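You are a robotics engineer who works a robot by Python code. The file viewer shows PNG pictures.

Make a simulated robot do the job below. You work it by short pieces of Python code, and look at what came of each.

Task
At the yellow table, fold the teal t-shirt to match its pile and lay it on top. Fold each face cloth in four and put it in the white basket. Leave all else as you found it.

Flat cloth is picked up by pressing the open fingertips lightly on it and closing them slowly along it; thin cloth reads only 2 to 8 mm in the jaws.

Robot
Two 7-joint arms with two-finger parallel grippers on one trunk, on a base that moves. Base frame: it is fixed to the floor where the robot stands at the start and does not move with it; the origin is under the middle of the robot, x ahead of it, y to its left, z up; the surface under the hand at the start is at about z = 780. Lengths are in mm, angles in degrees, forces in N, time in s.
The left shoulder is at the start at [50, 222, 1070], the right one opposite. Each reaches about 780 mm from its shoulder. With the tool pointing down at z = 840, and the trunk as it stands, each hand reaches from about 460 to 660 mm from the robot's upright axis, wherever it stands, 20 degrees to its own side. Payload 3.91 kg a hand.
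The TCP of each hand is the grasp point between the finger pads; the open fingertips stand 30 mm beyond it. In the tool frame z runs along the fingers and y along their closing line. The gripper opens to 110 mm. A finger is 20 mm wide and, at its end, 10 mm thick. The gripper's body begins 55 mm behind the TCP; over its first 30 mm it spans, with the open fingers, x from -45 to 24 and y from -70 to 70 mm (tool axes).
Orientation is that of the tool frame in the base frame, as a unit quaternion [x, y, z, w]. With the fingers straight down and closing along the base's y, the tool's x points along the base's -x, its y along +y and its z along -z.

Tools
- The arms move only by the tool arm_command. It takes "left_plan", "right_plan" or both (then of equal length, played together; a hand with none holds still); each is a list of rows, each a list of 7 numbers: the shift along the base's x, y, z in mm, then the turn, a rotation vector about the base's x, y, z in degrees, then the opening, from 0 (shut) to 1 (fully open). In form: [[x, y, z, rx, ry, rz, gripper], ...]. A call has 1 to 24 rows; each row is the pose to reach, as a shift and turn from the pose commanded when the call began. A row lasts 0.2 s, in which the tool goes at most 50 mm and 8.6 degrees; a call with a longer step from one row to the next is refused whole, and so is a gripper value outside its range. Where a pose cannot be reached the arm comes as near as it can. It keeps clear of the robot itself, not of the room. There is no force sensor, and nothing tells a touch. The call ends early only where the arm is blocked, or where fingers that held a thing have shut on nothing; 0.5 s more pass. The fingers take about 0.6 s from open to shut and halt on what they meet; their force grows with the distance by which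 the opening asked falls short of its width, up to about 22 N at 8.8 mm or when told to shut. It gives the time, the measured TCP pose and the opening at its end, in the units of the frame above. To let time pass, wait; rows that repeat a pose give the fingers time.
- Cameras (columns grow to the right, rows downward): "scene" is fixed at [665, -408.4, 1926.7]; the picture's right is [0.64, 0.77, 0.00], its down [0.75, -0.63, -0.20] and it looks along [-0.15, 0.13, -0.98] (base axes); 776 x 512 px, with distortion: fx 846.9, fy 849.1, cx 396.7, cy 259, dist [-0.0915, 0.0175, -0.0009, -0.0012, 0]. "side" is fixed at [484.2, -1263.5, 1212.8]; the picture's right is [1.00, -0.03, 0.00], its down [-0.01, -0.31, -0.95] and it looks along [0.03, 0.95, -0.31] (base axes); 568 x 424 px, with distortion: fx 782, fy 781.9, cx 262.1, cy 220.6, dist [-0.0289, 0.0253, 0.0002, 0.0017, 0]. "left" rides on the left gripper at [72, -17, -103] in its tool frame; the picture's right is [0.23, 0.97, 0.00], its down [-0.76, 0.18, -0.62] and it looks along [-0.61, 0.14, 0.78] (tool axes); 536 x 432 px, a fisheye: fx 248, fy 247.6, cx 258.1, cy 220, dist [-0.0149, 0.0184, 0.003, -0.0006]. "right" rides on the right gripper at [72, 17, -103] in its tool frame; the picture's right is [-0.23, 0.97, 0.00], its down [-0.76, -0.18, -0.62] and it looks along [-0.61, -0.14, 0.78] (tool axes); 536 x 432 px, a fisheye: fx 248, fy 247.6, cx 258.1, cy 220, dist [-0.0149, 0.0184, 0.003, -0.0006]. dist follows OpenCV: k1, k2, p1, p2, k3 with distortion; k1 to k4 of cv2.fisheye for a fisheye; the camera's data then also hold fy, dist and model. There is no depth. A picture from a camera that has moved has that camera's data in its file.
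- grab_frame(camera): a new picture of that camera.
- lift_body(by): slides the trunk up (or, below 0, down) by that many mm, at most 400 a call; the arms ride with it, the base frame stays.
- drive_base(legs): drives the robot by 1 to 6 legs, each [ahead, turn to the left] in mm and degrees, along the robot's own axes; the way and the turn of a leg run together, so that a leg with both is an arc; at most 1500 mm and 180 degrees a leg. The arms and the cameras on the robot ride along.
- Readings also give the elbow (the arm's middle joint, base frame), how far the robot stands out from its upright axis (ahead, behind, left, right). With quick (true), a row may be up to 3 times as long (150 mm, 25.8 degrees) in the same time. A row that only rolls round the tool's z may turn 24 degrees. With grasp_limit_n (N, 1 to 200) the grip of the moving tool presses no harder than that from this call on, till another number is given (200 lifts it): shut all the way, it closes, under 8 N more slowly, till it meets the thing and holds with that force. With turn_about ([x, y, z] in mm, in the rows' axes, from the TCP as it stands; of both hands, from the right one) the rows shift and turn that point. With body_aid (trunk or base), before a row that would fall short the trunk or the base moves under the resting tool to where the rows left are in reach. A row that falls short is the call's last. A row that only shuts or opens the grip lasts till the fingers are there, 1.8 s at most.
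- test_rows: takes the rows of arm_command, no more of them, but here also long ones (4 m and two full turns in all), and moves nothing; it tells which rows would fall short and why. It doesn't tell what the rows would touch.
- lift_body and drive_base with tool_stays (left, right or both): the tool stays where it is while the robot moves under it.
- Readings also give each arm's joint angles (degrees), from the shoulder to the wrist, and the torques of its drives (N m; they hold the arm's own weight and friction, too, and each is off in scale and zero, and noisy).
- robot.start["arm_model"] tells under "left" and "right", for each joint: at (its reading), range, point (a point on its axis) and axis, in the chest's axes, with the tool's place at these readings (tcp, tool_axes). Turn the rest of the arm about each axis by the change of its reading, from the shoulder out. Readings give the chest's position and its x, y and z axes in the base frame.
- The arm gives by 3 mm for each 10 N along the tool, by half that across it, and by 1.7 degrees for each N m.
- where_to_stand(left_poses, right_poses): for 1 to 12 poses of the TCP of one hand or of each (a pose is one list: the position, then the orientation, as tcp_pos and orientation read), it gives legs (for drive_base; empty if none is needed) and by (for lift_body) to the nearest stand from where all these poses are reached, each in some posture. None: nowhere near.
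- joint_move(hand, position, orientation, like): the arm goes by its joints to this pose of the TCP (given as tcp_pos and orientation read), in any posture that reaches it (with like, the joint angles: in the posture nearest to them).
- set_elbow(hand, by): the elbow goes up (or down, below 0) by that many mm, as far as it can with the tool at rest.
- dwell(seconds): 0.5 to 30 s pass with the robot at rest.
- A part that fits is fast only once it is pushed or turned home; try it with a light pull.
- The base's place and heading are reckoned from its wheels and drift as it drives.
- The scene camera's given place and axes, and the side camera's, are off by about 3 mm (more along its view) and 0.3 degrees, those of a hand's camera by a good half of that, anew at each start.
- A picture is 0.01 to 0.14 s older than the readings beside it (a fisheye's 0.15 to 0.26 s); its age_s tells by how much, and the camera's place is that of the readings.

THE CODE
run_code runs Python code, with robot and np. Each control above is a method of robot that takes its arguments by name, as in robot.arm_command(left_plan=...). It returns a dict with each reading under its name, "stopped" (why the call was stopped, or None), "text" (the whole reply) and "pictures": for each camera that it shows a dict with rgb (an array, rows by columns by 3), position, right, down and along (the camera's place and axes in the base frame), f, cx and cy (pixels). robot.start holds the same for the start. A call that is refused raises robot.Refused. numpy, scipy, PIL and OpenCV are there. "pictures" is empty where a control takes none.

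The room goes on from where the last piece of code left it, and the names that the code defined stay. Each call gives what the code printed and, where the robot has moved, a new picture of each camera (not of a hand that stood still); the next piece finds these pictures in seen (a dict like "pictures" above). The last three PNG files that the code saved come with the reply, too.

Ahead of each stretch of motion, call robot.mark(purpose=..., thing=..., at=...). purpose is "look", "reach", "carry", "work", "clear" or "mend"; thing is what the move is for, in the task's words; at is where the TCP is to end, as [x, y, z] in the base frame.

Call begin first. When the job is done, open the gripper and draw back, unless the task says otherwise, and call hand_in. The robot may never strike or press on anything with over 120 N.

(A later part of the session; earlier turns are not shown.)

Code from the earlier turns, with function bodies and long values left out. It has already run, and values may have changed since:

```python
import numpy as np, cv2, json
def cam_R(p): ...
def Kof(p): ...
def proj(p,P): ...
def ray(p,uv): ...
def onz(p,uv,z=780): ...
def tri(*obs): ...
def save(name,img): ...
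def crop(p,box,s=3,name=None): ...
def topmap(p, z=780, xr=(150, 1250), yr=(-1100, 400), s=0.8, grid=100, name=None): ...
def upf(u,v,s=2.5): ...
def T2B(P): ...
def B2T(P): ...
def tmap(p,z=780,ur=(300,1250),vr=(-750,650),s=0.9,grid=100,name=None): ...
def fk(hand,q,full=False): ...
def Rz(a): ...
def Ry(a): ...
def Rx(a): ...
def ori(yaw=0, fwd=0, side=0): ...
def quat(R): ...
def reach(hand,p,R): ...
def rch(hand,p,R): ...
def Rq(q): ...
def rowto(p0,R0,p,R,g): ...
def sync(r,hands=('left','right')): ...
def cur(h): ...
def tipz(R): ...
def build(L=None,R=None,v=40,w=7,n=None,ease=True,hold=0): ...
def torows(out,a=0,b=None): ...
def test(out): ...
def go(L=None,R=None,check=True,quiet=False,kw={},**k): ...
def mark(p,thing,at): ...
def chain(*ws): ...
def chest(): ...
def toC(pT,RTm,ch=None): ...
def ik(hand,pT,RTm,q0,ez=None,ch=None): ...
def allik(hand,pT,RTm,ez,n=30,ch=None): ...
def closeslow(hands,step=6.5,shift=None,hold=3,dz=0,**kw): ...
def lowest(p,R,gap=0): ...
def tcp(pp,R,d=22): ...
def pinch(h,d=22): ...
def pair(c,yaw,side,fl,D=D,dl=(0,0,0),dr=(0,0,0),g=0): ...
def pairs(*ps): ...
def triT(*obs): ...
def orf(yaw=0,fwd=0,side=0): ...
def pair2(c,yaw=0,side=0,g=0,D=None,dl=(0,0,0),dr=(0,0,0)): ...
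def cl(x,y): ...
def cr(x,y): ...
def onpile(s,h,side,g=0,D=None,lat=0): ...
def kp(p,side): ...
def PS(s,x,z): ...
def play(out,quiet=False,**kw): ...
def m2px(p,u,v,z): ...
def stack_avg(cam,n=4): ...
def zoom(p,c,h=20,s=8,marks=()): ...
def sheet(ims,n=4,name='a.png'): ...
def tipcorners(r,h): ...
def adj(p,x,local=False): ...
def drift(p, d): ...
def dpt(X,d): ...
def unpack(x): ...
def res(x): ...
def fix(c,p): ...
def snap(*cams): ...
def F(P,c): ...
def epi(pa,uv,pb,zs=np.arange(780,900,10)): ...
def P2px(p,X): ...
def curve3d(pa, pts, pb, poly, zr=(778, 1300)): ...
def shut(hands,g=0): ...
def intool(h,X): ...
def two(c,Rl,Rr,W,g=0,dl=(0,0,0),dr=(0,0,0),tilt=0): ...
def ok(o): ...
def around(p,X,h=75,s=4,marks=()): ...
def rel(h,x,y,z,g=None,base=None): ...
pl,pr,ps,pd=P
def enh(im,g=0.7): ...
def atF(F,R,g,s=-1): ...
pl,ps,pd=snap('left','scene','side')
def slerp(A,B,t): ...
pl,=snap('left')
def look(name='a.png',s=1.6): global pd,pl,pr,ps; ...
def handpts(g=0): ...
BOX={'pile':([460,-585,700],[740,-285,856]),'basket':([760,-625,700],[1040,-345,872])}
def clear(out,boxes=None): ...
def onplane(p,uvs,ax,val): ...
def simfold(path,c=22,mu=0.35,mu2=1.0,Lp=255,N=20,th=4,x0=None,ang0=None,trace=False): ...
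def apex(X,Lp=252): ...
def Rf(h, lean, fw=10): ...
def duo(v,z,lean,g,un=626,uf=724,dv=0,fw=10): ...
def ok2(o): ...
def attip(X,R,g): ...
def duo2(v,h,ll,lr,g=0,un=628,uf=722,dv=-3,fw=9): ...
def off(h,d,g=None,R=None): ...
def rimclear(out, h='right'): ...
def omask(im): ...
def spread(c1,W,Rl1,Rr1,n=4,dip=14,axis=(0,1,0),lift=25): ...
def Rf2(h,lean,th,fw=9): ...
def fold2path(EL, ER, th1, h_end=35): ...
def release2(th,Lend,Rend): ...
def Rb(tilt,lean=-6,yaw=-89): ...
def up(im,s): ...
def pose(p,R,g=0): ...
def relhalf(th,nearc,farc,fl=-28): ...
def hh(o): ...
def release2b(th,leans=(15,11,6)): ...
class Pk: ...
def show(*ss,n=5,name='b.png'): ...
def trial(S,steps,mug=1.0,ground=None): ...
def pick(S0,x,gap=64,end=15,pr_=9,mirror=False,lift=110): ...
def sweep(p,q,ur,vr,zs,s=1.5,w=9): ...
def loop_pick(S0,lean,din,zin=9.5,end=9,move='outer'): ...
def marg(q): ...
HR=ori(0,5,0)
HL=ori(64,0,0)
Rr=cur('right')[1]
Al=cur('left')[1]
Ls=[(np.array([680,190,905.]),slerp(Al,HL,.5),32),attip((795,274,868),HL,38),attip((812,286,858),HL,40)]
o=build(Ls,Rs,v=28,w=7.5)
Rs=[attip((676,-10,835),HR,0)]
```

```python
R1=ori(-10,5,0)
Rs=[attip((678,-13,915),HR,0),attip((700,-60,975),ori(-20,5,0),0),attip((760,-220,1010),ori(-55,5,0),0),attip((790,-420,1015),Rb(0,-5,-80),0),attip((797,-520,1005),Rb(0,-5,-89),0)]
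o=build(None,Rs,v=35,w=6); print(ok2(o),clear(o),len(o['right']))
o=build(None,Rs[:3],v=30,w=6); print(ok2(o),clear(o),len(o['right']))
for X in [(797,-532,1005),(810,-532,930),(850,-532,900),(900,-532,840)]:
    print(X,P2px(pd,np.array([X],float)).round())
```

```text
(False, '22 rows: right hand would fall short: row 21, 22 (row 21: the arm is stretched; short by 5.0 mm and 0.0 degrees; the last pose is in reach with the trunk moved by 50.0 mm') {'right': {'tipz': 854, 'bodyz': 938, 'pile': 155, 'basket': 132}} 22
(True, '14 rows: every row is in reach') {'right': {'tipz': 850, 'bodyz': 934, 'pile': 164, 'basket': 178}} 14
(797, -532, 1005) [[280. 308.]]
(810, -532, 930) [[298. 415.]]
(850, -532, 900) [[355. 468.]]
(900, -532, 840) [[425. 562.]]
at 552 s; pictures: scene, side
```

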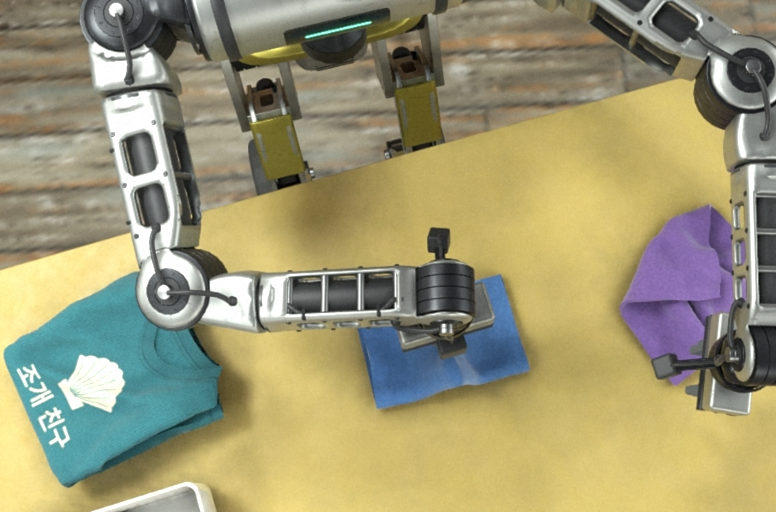

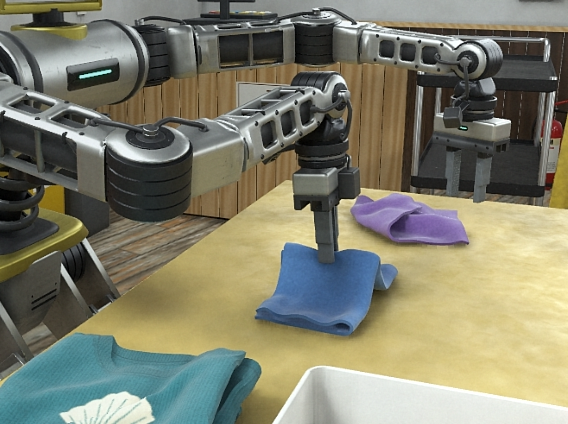

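```python
Rs=[attip((678,-13,915),HR,0),attip((698,-60,970),ori(-18,5,0),0),attip((745,-200,1005),ori(-55,5,0),0),attip((765,-300,1012),Rb(3,-5,-80),0)]
o=build(None,Rs,v=26,w=5.5); print(ok2(o),clear(o),len(o['right']))
mark('carry','blue face cloth',Rs[-1][0]); play(o)
look(); sheet([up(pd['rgb'][150:424,150:420],3.3),up(pr['rgb'][:300,60:470],2.6)],2,'a.png')
```

```text
(True, '20 rows: every row is in reach') {'right': {'tipz': 848, 'bodyz': 932, 'pile': 155, 'basket': 145}} 20
t=556.5 stopped=None
left: T[811.6 286.6 888. ] err[-0.4  0.6 -0. ] z[ 0.  0. -1.] y[-0.9   0.44 -0.  ] gap 40.0 q[97.3, 40.9, -103.6, 57.5, -80.7, 85.6, -98.3] elb[ 531.  354. 1097.] tq[15.98, -1.82, 5.56, -0.66, -0.02, 0.32, -0.19]
right: T[ 763.6 -298.5 1041.8] err[ 0.2 -1.1 -0. ] z[ 0.05 -0.09 -0.99] y[0.98 0.18 0.04] gap 8.1 q[107.6, 34.1, -88.5, 68.9, 93.5, -106.1, 112.5] elb[ 514. -421. 1149.] tq[14.09, -1.34, 5.17, -1.05, -0.02, -0.04, 0.03]
base T[234.7 -39.9] hd -2.2 chest z 1071.1
at 557 s; pictures: scene, right, side
```

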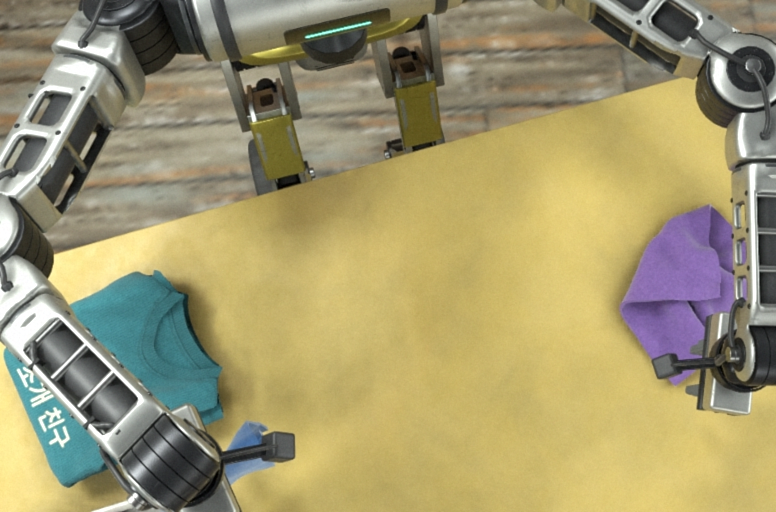

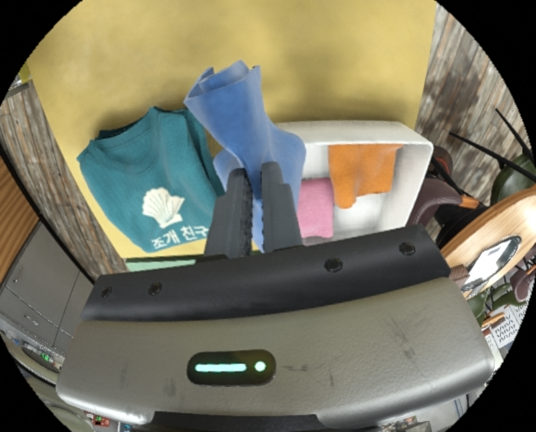

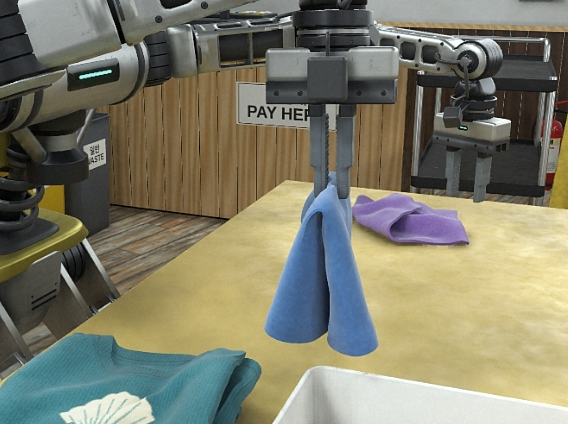

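```python
look(); sheet([up(pd['rgb'][150:380,230:420],5),up(pr['rgb'][40:260,160:330],5)],2,'a.png'); save('b.png',up(pl['rgb'],2))
```

```text
at 557 s; pictures: a.png, b.png
```

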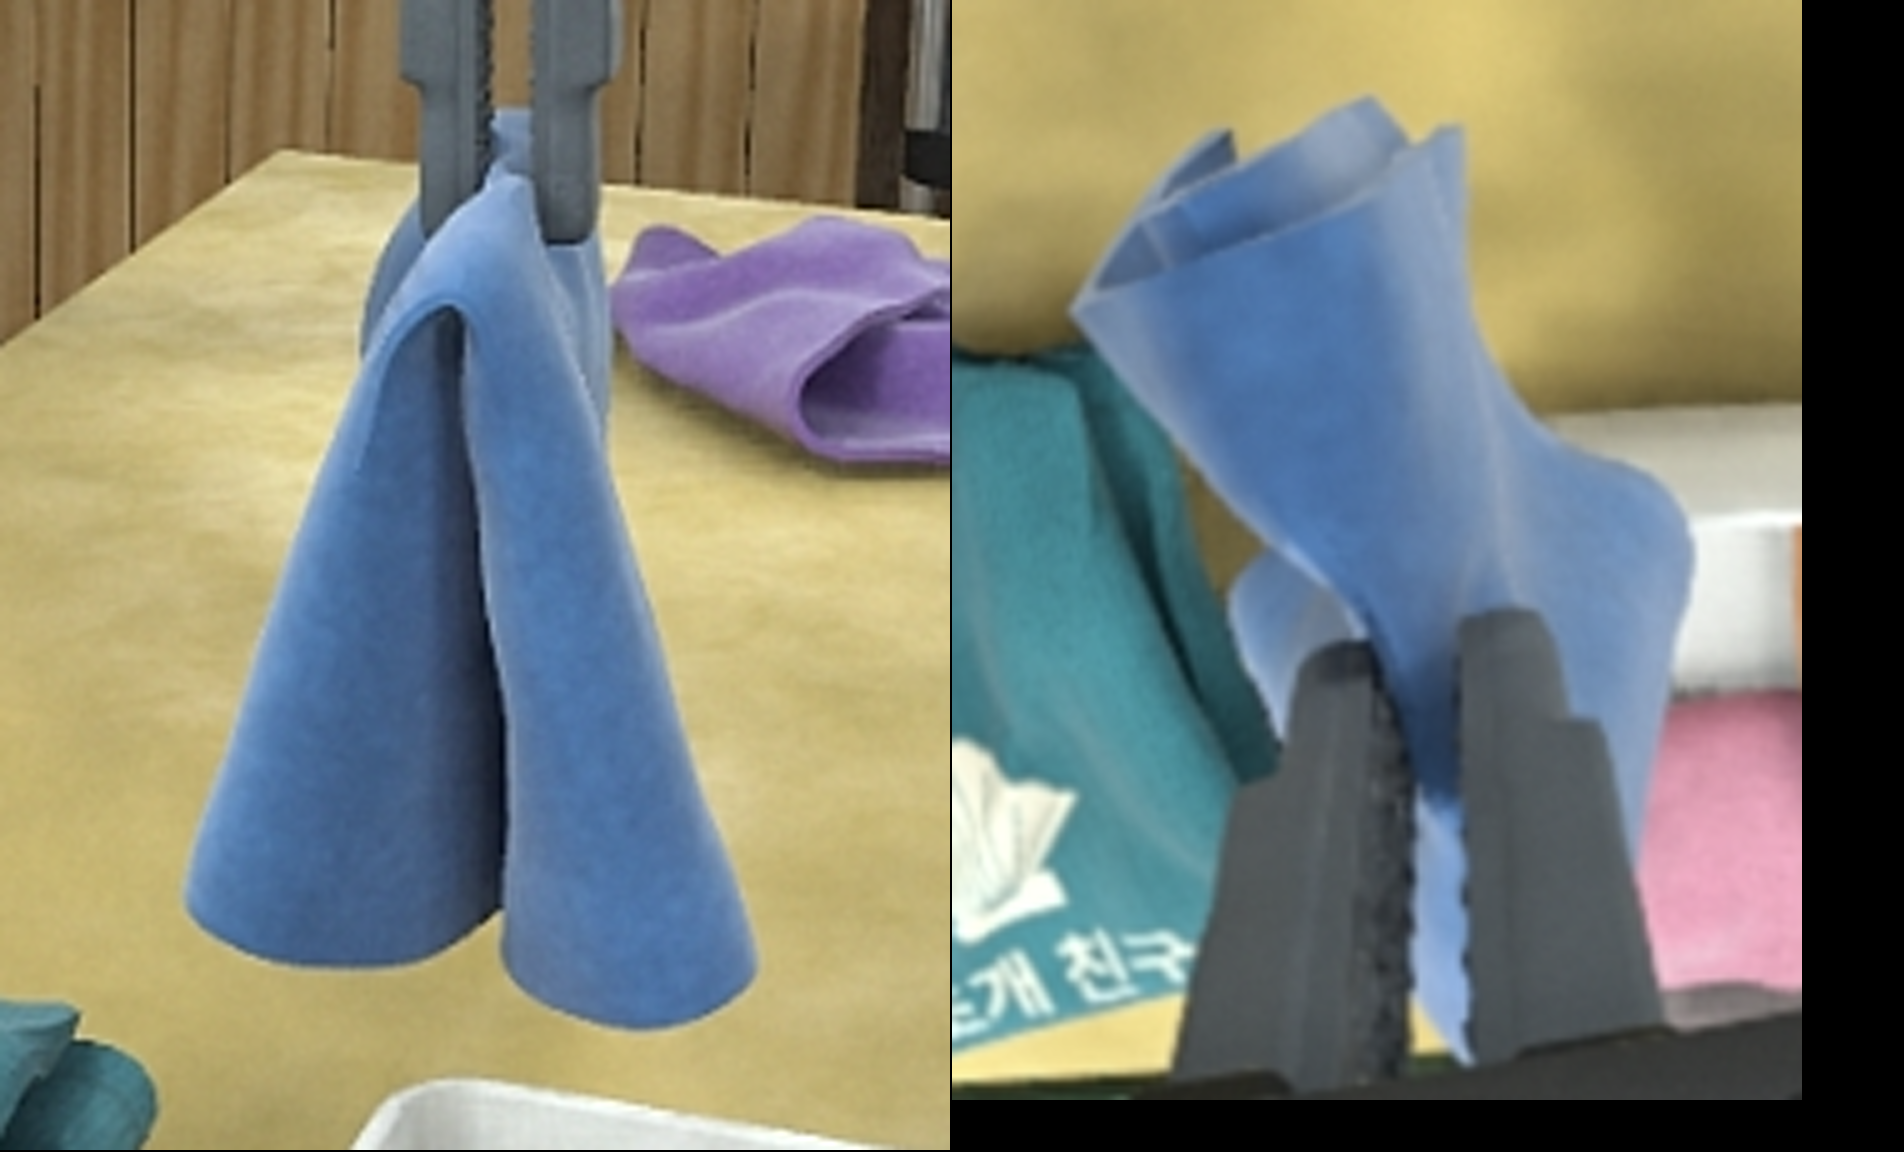

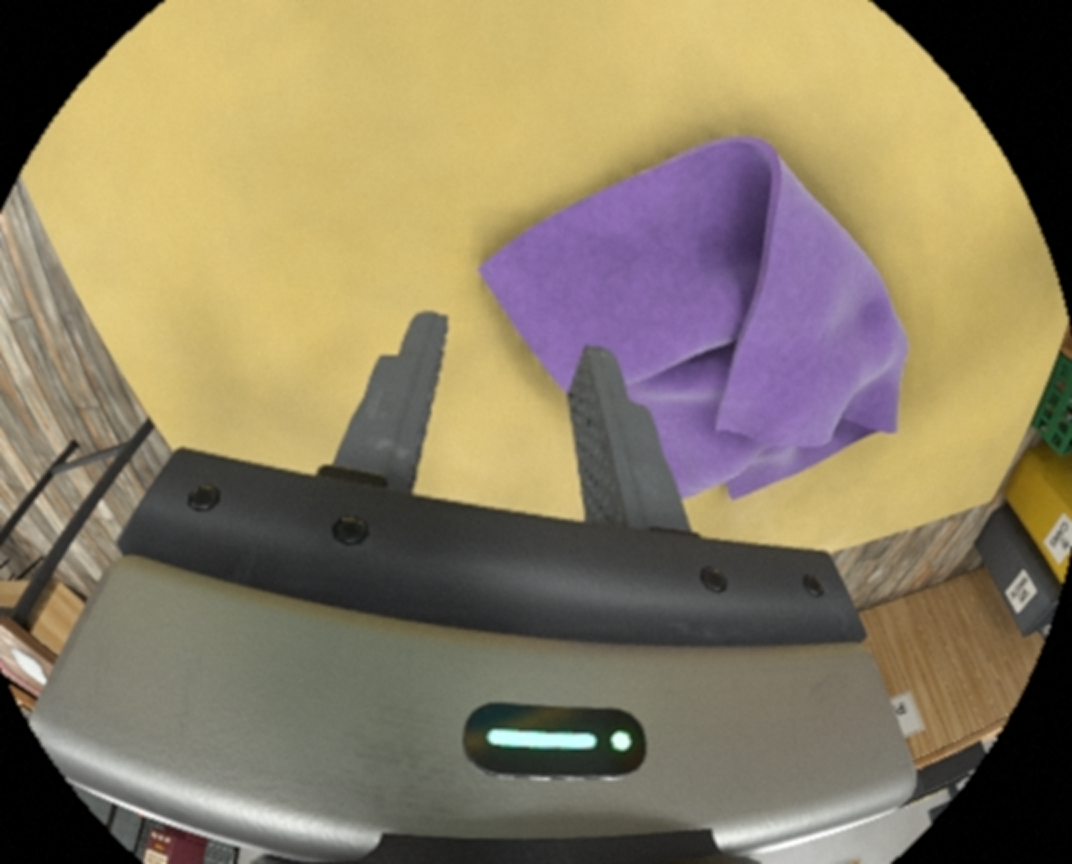

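```python
for uv in [(358,355),(381,344),(298,343),(267,331),(320,211)]:
    print(uv,[onplane(pd,[uv],1,v)[0].round().tolist() for v in (-365,-340,-300)])
for uv in [(305,150),(213,160),(185,101),(211,67),(240,60),(258,66)]:
    print(uv,[onplane(pr,[uv],2,z)[0].round().tolist() for z in (885,940,1000)])
print(B2T(pr['position']), BOX)
# pile top profile near far edge
sheet([up(pd['rgb'][320:424,0:420],4)],1,'a.png')
tmap(pr,808,(740,1060),(-640,-320),s=3,grid=20,name='b.png');
```

```text
(358, 355) [[808.0, -365.0, 892.0], [802.0, -340.0, 879.0], [792.0, -300.0, 857.0]]
(381, 344) [[827.0, -365.0, 906.0], [822.0, -340.0, 894.0], [814.0, -300.0, 873.0]]
(298, 343) [[753.0, -365.0, 893.0], [745.0, -340.0, 880.0], [731.0, -300.0, 858.0]]
(267, 331) [[723.0, -365.0, 900.0], [714.0, -340.0, 886.0], [698.0, -300.0, 865.0]]
(320, 211) [[770.0, -365.0, 1018.0], [762.0, -340.0, 1010.0], [750.0, -300.0, 997.0]]
(305, 150) [[827.0, -351.0, 885.0], [813.0, -322.0, 940.0], [798.0, -290.0, 1000.0]]
(213, 160) [[719.0, -356.0, 885.0], [728.0, -326.0, 940.0], [738.0, -293.0, 1000.0]]
(185, 101) [[699.0, -281.0, 885.0], [713.0, -267.0, 940.0], [728.0, -251.0, 1000.0]]
(211, 67) [[730.0, -248.0, 885.0], [737.0, -241.0, 940.0], [745.0, -234.0, 1000.0]]
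(240, 60) [[759.0, -244.0, 885.0], [760.0, -238.0, 940.0], [761.0, -231.0, 1000.0]]
(258, 66) [[776.0, -252.0, 885.0], [773.0, -244.0, 940.0], [770.0, -235.0, 1000.0]]
[ 762.58818813 -215.71736873 1138.86084638] {'pile': ([460, -585, 700], [740, -285, 856]), 'basket': ([760, -625, 700], [1040, -345, 872])}
at 557 s; pictures: a.png, b.png
```

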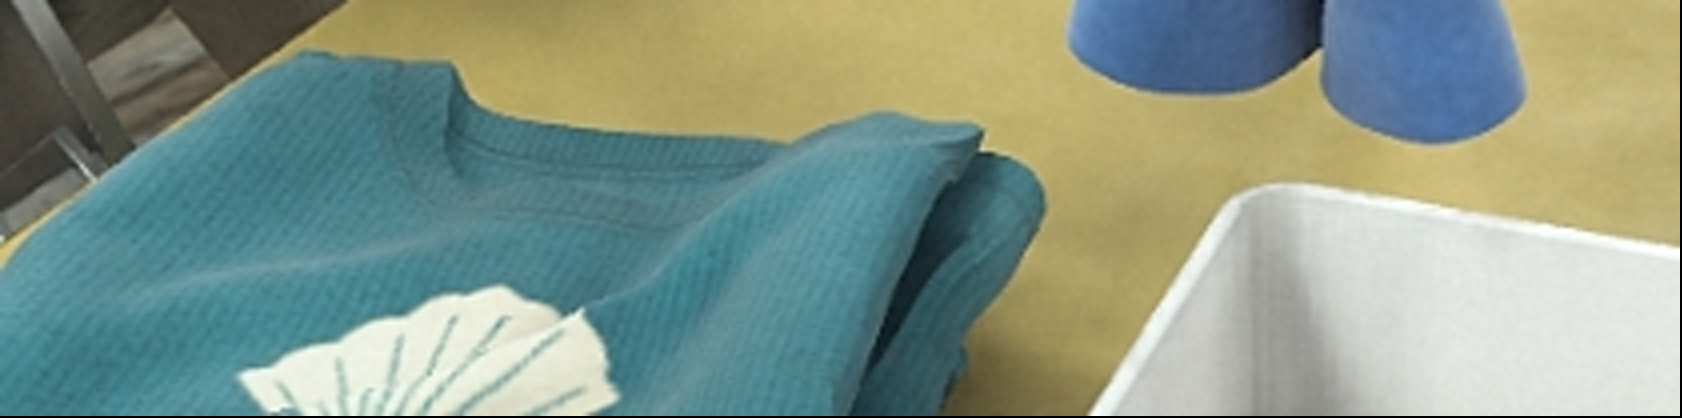

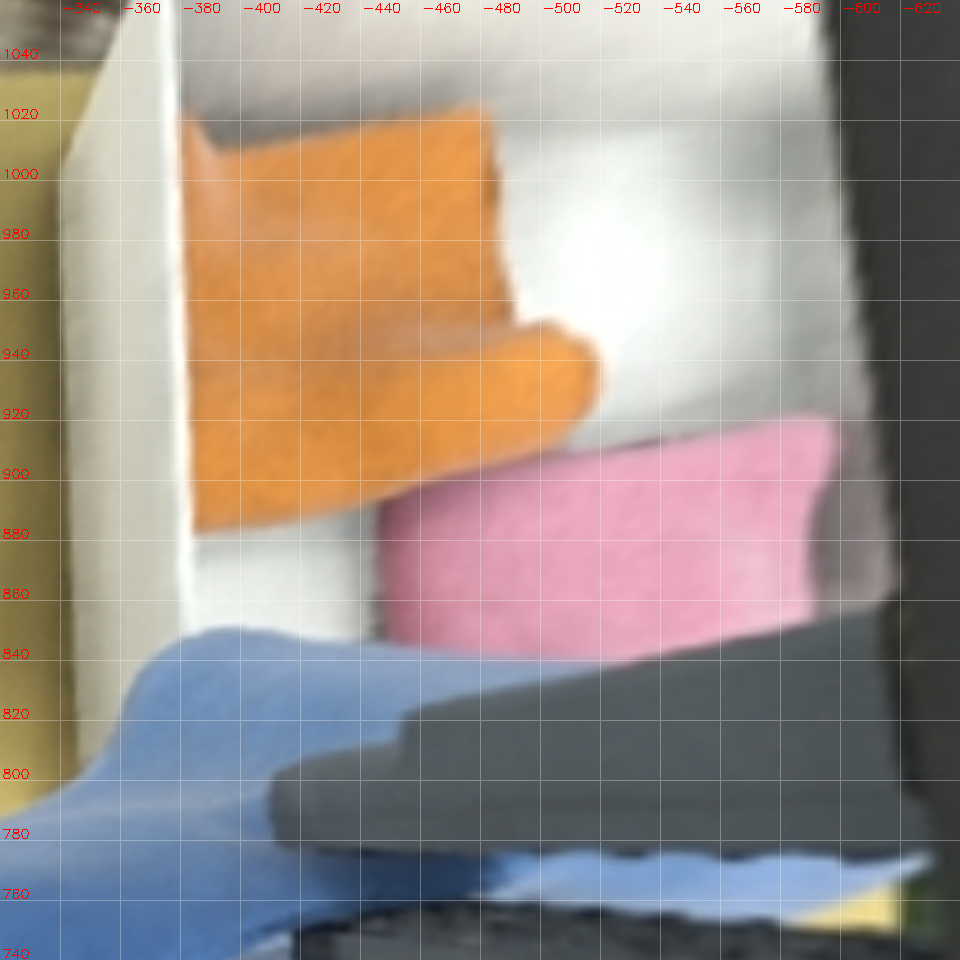

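```python
vb=-526
def Sb(u,z,t,g=0,v=None,lean=-5): return attip((u,vb if v is None else v,z),Rb(t,lean,-88.5),g)
Rs=[attip((735,-410,1008),Rb(0,-5,-86),0),Sb(704,990,0,v=vb+12),Sb(735,968,4),Sb(790,940,13),Sb(830,905,21),Sb(858,868,28),Sb(897,838,36)]
o=build(None,Rs,v=20,w=5); print(ok2(o),clear(o),rimclear(o),len(o['right']))
for b in o['right']: print((b[0]+30*b[1][:,2]).round(),rimclear({'right':[b]}))
```

```text
(True, '25 rows: every row is in reach') {'right': {'tipz': 831, 'bodyz': 863, 'pile': 42, 'basket': 0}} 3 25
[ 762. -310. 1012.] 144
[ 757. -329. 1012.] 141
[ 752. -348. 1011.] 139
[ 747. -367. 1010.] 137
[ 742. -386. 1009.] 137
[ 737. -404. 1008.] 137
[ 731. -424. 1007.] 137
[ 724. -445. 1005.] 137
[ 717. -467. 1002.] 137
[ 710. -487.  999.] 136
[ 706. -504.  995.] 135
[ 704. -515.  989.] 131
[ 718. -523.  979.] 116
[ 737. -526.  967.] 98
[ 756. -526.  957.] 85
[ 775. -526.  948.] 73
[ 793. -526.  938.] 62
[ 809. -526.  925.] 53
[ 824. -526.  911.] 50
[ 837. -526.  896.] 51
[ 849. -526.  880.] 46
[ 861. -526.  865.] 34
[ 877. -526.  852.] 12
[ 890. -526.  842.] 3
[ 897. -526.  838.] 4
at 557 s; pictures: scene, side
```

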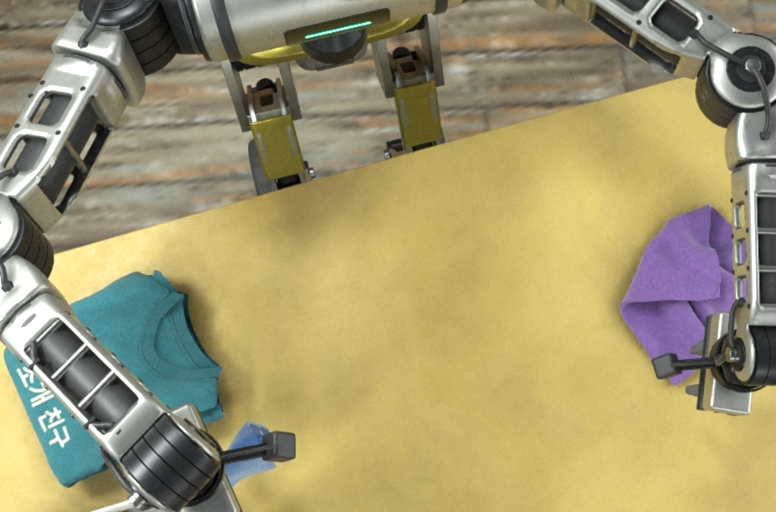

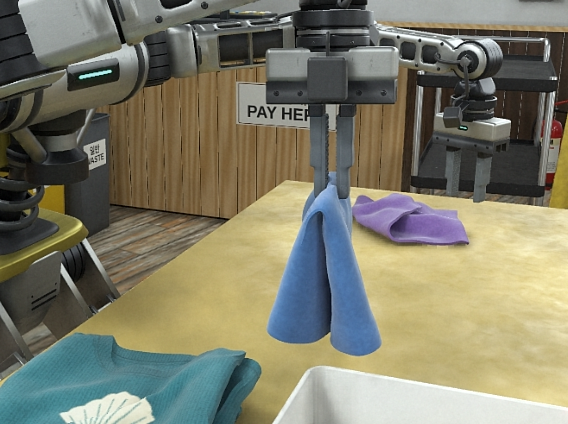

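```python
Rs=[attip((735,-410,1008),Rb(0,-5,-86),0),Sb(700,992,0,v=vb+12),Sb(722,974,2),Sb(790,940,13)]
o=build(None,Rs,v=19,w=5); print(ok2(o),clear(o),rimclear(o),len(o['right']))
mark('carry','blue face cloth',Rs[-1][0]); play(o)
look(); sheet([up(pr['rgb'][:300,100:440],3.2),up(ps['rgb'][330:512,0:260],3)],2,'a.png')
```

```text
(True, '19 rows: every row is in reach') {'right': {'tipz': 937, 'bodyz': 1005, 'pile': 90, 'basket': 65}} 64 19
t=561.6 stopped=None
left: T[811.6 286.6 887.9] err[-0.4  0.6 -0.1] z[ 0.  0. -1.] y[-0.9   0.44 -0.  ] gap 40.0 q[97.4, 40.9, -103.6, 57.5, -80.7, 85.7, -98.3] elb[ 531.  354. 1096.] tq[15.81, -1.55, 5.58, -0.77, 0.03, 0.34, -0.13]
right: T[ 783.9 -522.9  969.6] err[0.6 0.6 0.5] z[ 0.23 -0.09 -0.97] y[0.97 0.05 0.22] gap 7.8 q[100.1, 53.3, -90.3, 57.1, 85.4, -87.0, 89.3] elb[ 457. -495. 1104.] tq[13.27, -0.77, 4.83, 0.01, -0.15, 0.47, -0.02]
base T[234.7 -39.9] hd -2.2 chest z 1070.4
at 562 s; pictures: scene, right, side
```

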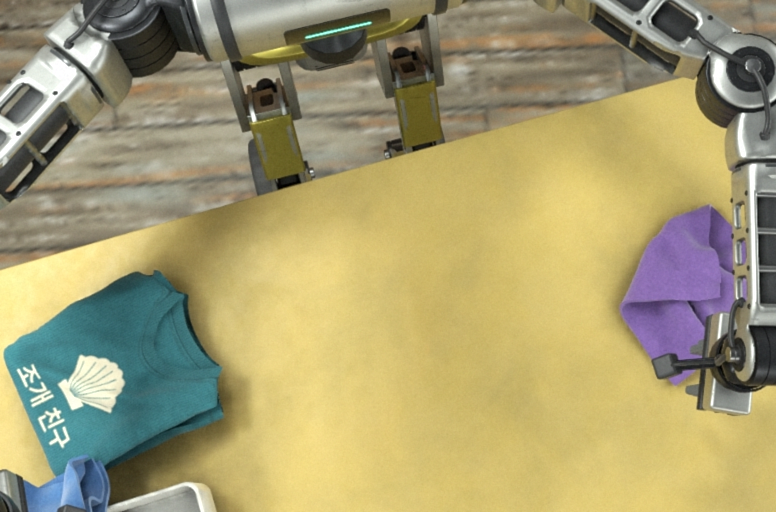

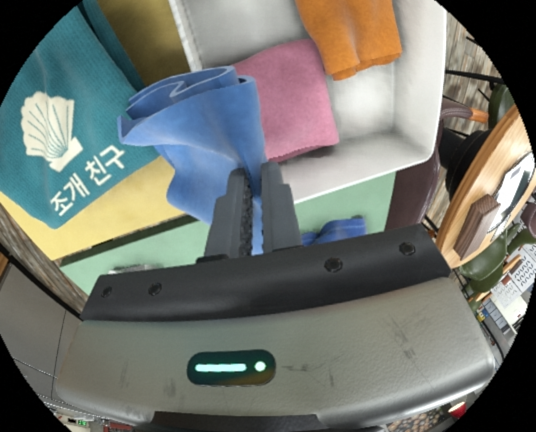

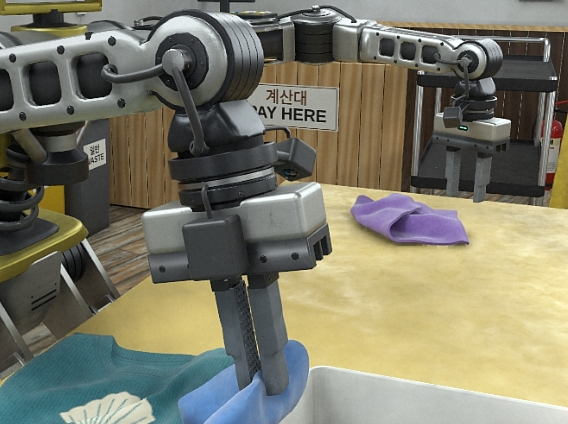

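```python
look(); sheet([up(pr['rgb'][40:240,100:300],5),up(ps['rgb'][432:512,0:130],7)],2,'a.png'); save('b.png',up(pd['rgb'][320:424,150:330],7))
for uv in [(120,118),(122,143),(170,200),(200,222),(232,67),(255,80),(165,78)]:
    print(uv,[onplane(pr,[uv],2,z)[0].round().tolist() for z in (830,870,910,945)])
```

```text
(120, 118) [[688.0, -484.0, 830.0], [703.0, -477.0, 870.0], [717.0, -470.0, 910.0], [730.0, -464.0, 945.0]]
(122, 143) [[679.0, -509.0, 830.0], [695.0, -498.0, 870.0], [711.0, -487.0, 910.0], [725.0, -477.0, 945.0]]
(170, 200) [[700.0, -593.0, 830.0], [713.0, -568.0, 870.0], [725.0, -543.0, 910.0], [736.0, -521.0, 945.0]]
(200, 222) [[722.0, -638.0, 830.0], [731.0, -605.0, 870.0], [739.0, -573.0, 910.0], [747.0, -544.0, 945.0]]
(232, 67) [[804.0, -472.0, 830.0], [799.0, -467.0, 870.0], [794.0, -462.0, 910.0], [789.0, -458.0, 945.0]]
(255, 80) [[822.0, -490.0, 830.0], [814.0, -482.0, 870.0], [806.0, -474.0, 910.0], [799.0, -467.0, 945.0]]
(165, 78) [[743.0, -464.0, 830.0], [748.0, -460.0, 870.0], [753.0, -457.0, 910.0], [758.0, -454.0, 945.0]]
at 562 s; pictures: b.png
```

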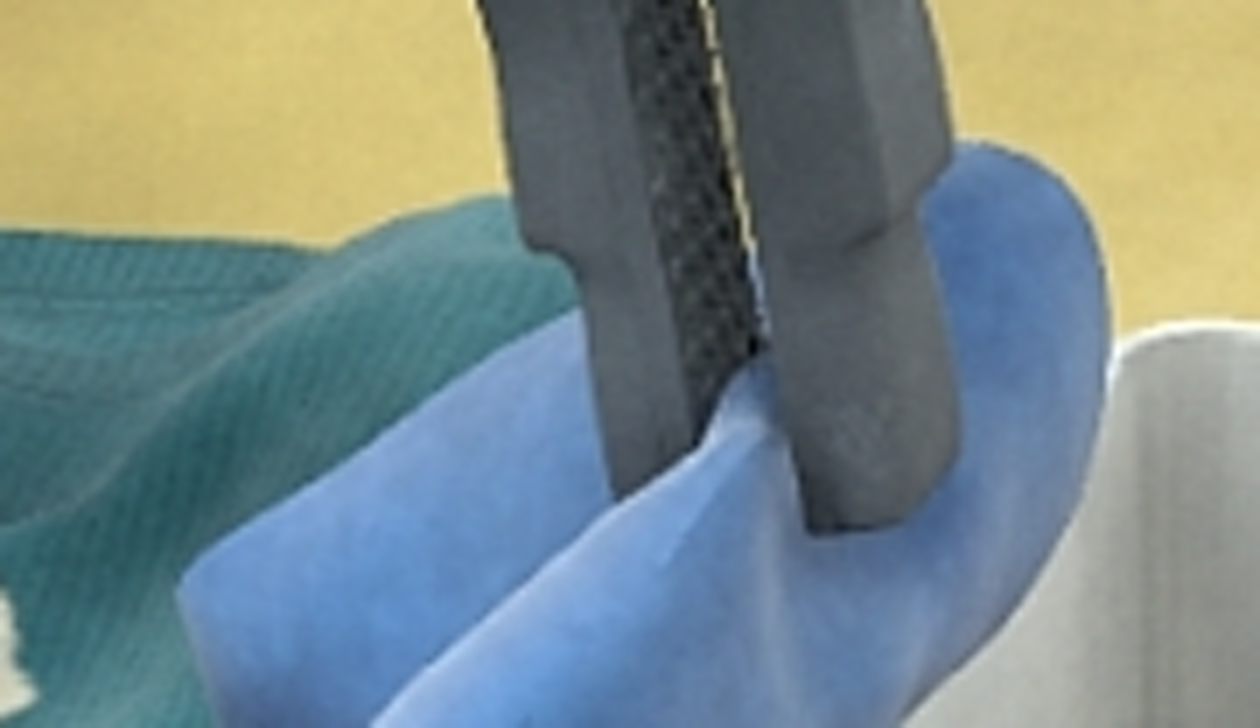

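View /tmp/a.png

```text
The path /tmp/a.png does not exist. Please provide a valid path.
```

```python
sheet([up(pr['rgb'][40:240,100:300],5),up(ps['rgb'][432:512,0:130],7)],2,'c.png')
```

```text
at 562 s; pictures: none, as the robot has not moved
```

```python
sheet([up(pr['rgb'][40:240,100:290],5),up(ps['rgb'][432:512,0:130],7)],2,'c.png')
```

```text
at 562 s; pictures: c.png
```

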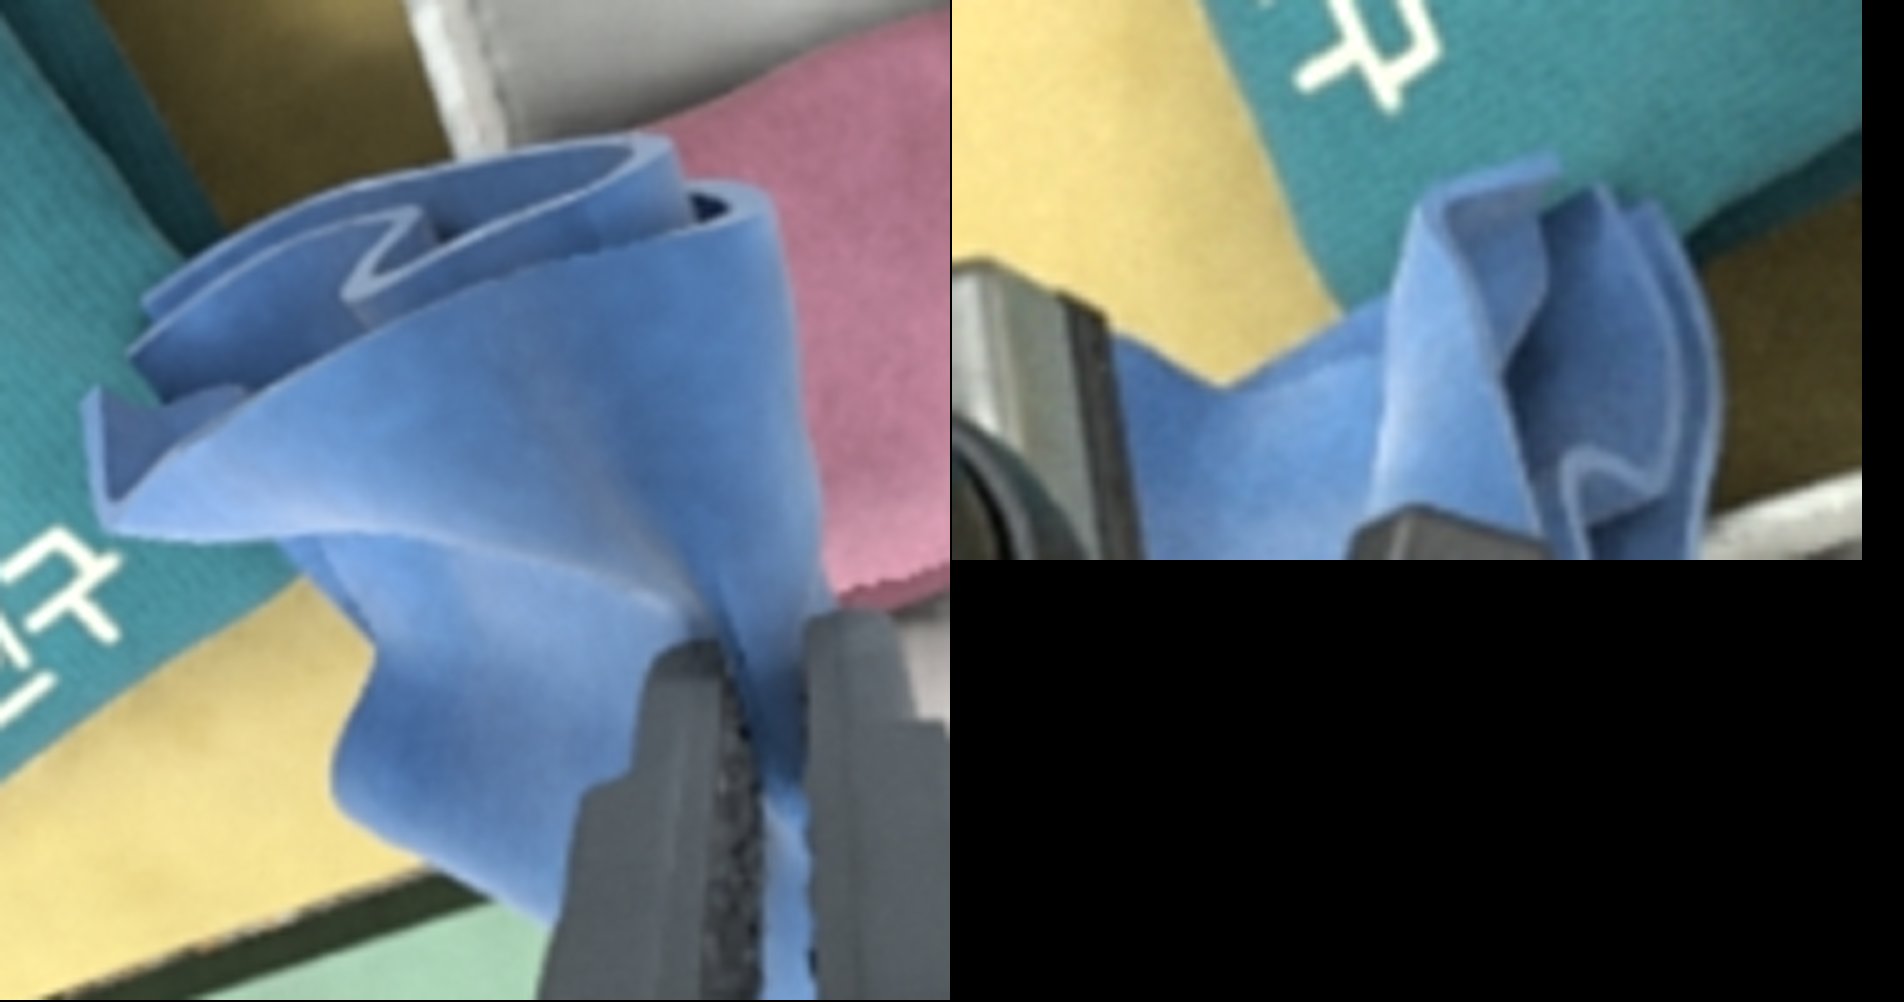

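```python
def rp(x,y): return (100+(x+.5)/5-.5,40+(y+.5)/5-.5)
def sp(x,y): return ((x-952+.5)/7-.5,432+(y+.5)/7-.5)
for n,a,b in [('outer trail corner',(92,388),(1555,160)),('outer bend',(108,525),(1428,200)),('inner trail corner',(130,355),(1598,190)),('inner lead corner',(145,300),(1645,208)),('Z low',(415,212),(1665,490)),('Z high',(350,295),(1572,462))]:
    print(n,triT((pr,rp(*a)),(ps,sp(*b))))
print(triT((pr,rp(108,525)),(pd,(150+180/7,320+585/7))))
print(triT((pr,rp(660,145)),(pd,(150+1040/7,320+160/7))))
```

```text
outer trail corner (array([ 696.7, -479. ,  859.7]), [[-0.5, 2.1], [1.4, 0.5]])
outer bend (array([ 698. , -496.5,  880.2]), [[0.0, 0.5], [0.4, 0.1]])
inner trail corner (array([ 702.8, -476.9,  850.2]), [[-0.3, 0.9], [0.6, 0.3]])
inner lead corner (array([ 708.5, -469.1,  850.1]), [[-0.6, 1.4], [0.9, 0.5]])
Z low (array([ 758.9, -467.1,  879.9]), [[-2.0, 1.2], [0.7, 1.3]])
Z high (array([ 750.2, -471.8,  906.7]), [[-1.5, 1.8], [0.9, 0.9]])
(array([ 700.4, -493.6,  891.1]), [[-2.1, 1.9], [2.4, 1.2]])
(array([ 787.3, -459.5,  944.6]), [[-3.5, 2.2], [2.6, -0.2]])
at 562 s; pictures: none, as the robot has not moved
```

```python
Rs=[Sb(802,970,13)]
o=build(None,Rs,v=14,w=5,n=3); print(ok2(o))
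mark('carry','blue face cloth',Rs[-1][0]); play(o,True)
look(); sheet([up(pr['rgb'][40:240,110:300],5),up(pd['rgb'][300:424,190:340],6)],2,'c.png')
```

```text
(True, '3 rows: every row is in reach')
at 563 s; pictures: scene, right, side, c.png
```

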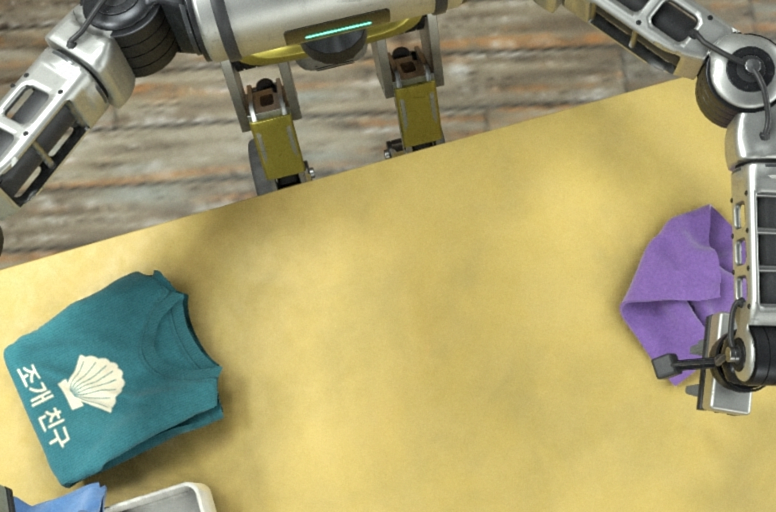

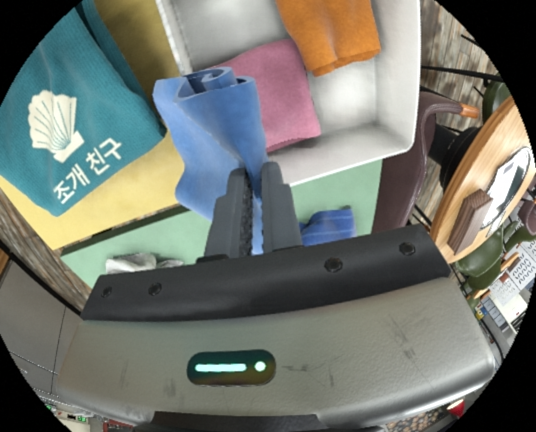

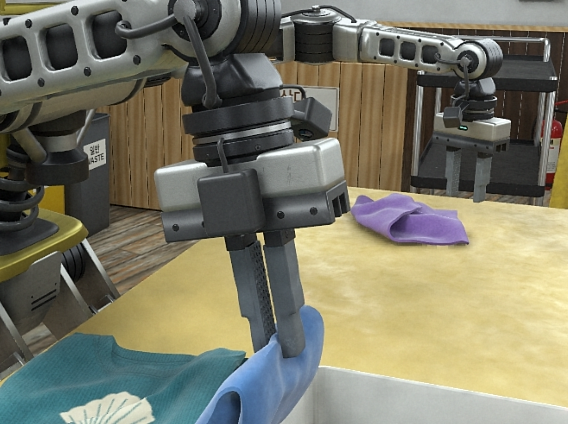

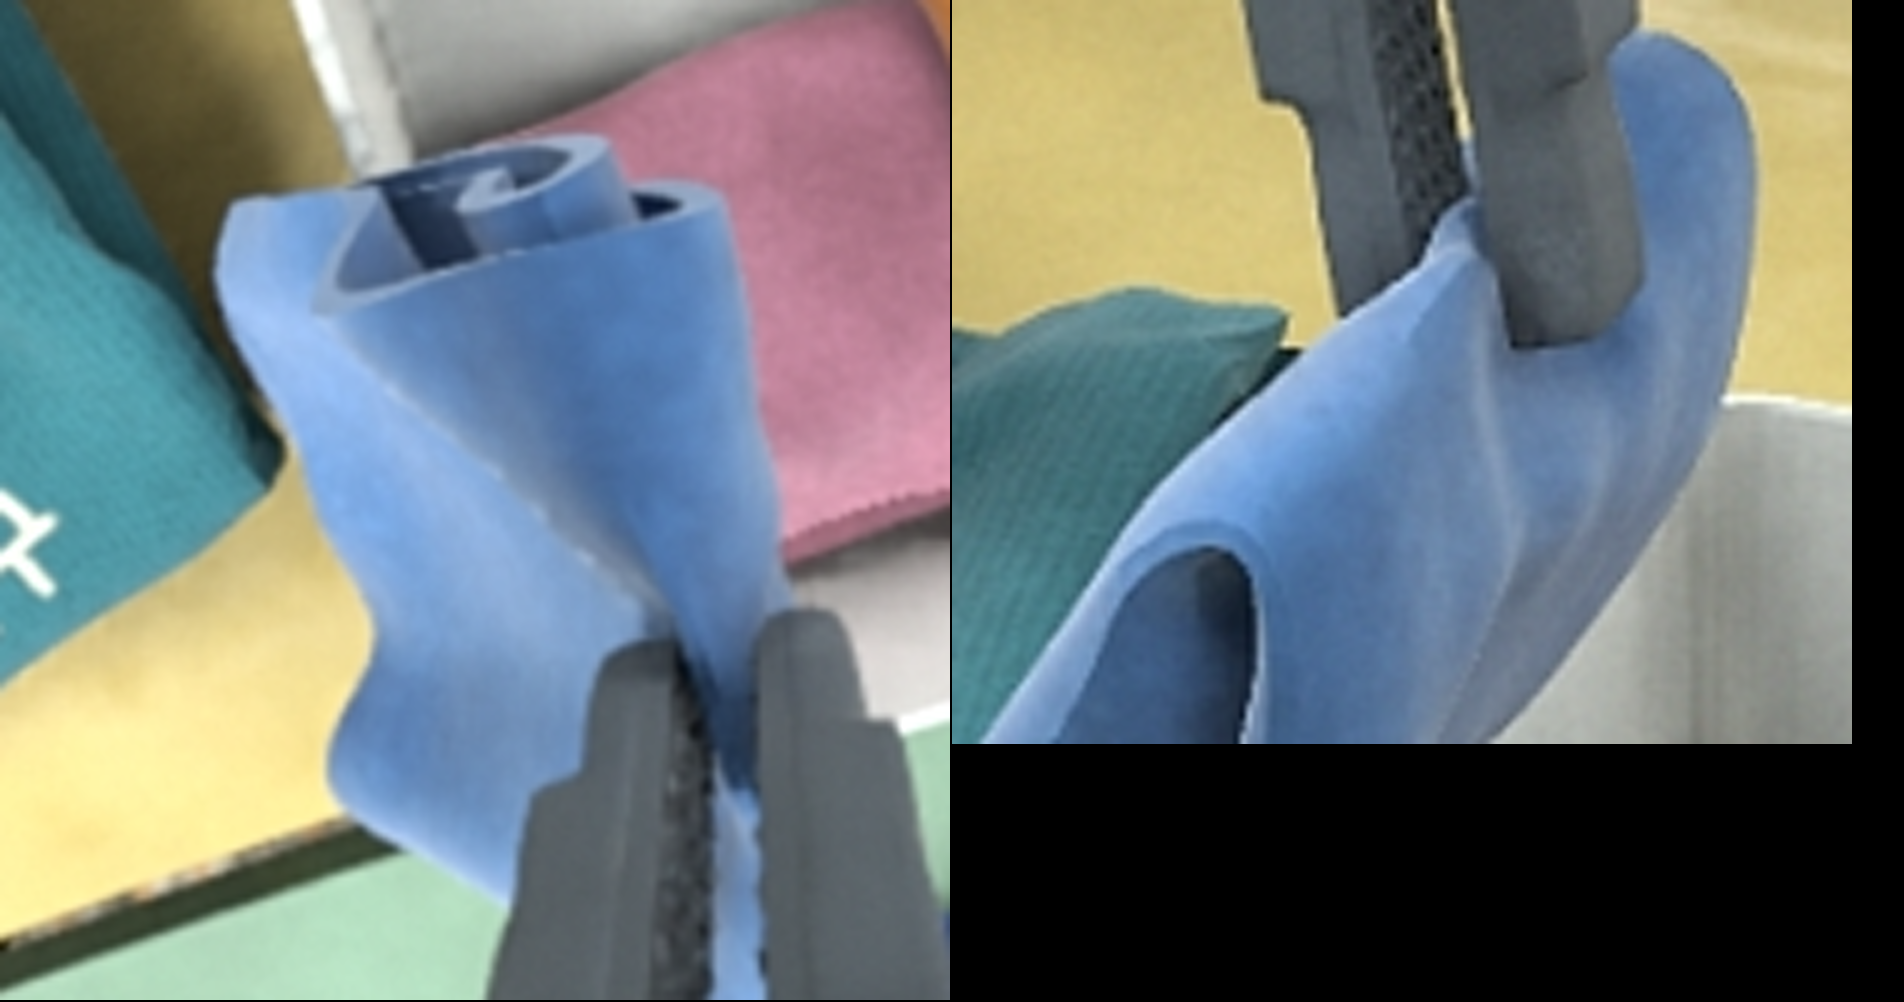

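```python
Rs=[Sb(828,944,17),Sb(849,913,22),Sb(858,880,26)]
o=build(None,Rs,v=15,w=5); print(ok2(o),rimclear(o))
mark('carry','blue face cloth',Rs[-1][0]); play(o,True)
look(); sheet([up(pr['rgb'][20:260,60:340],5)],1,'c.png')
```

```text
(True, '9 rows: every row is in reach') 53
at 566 s; pictures: scene, right, side, c.png
```

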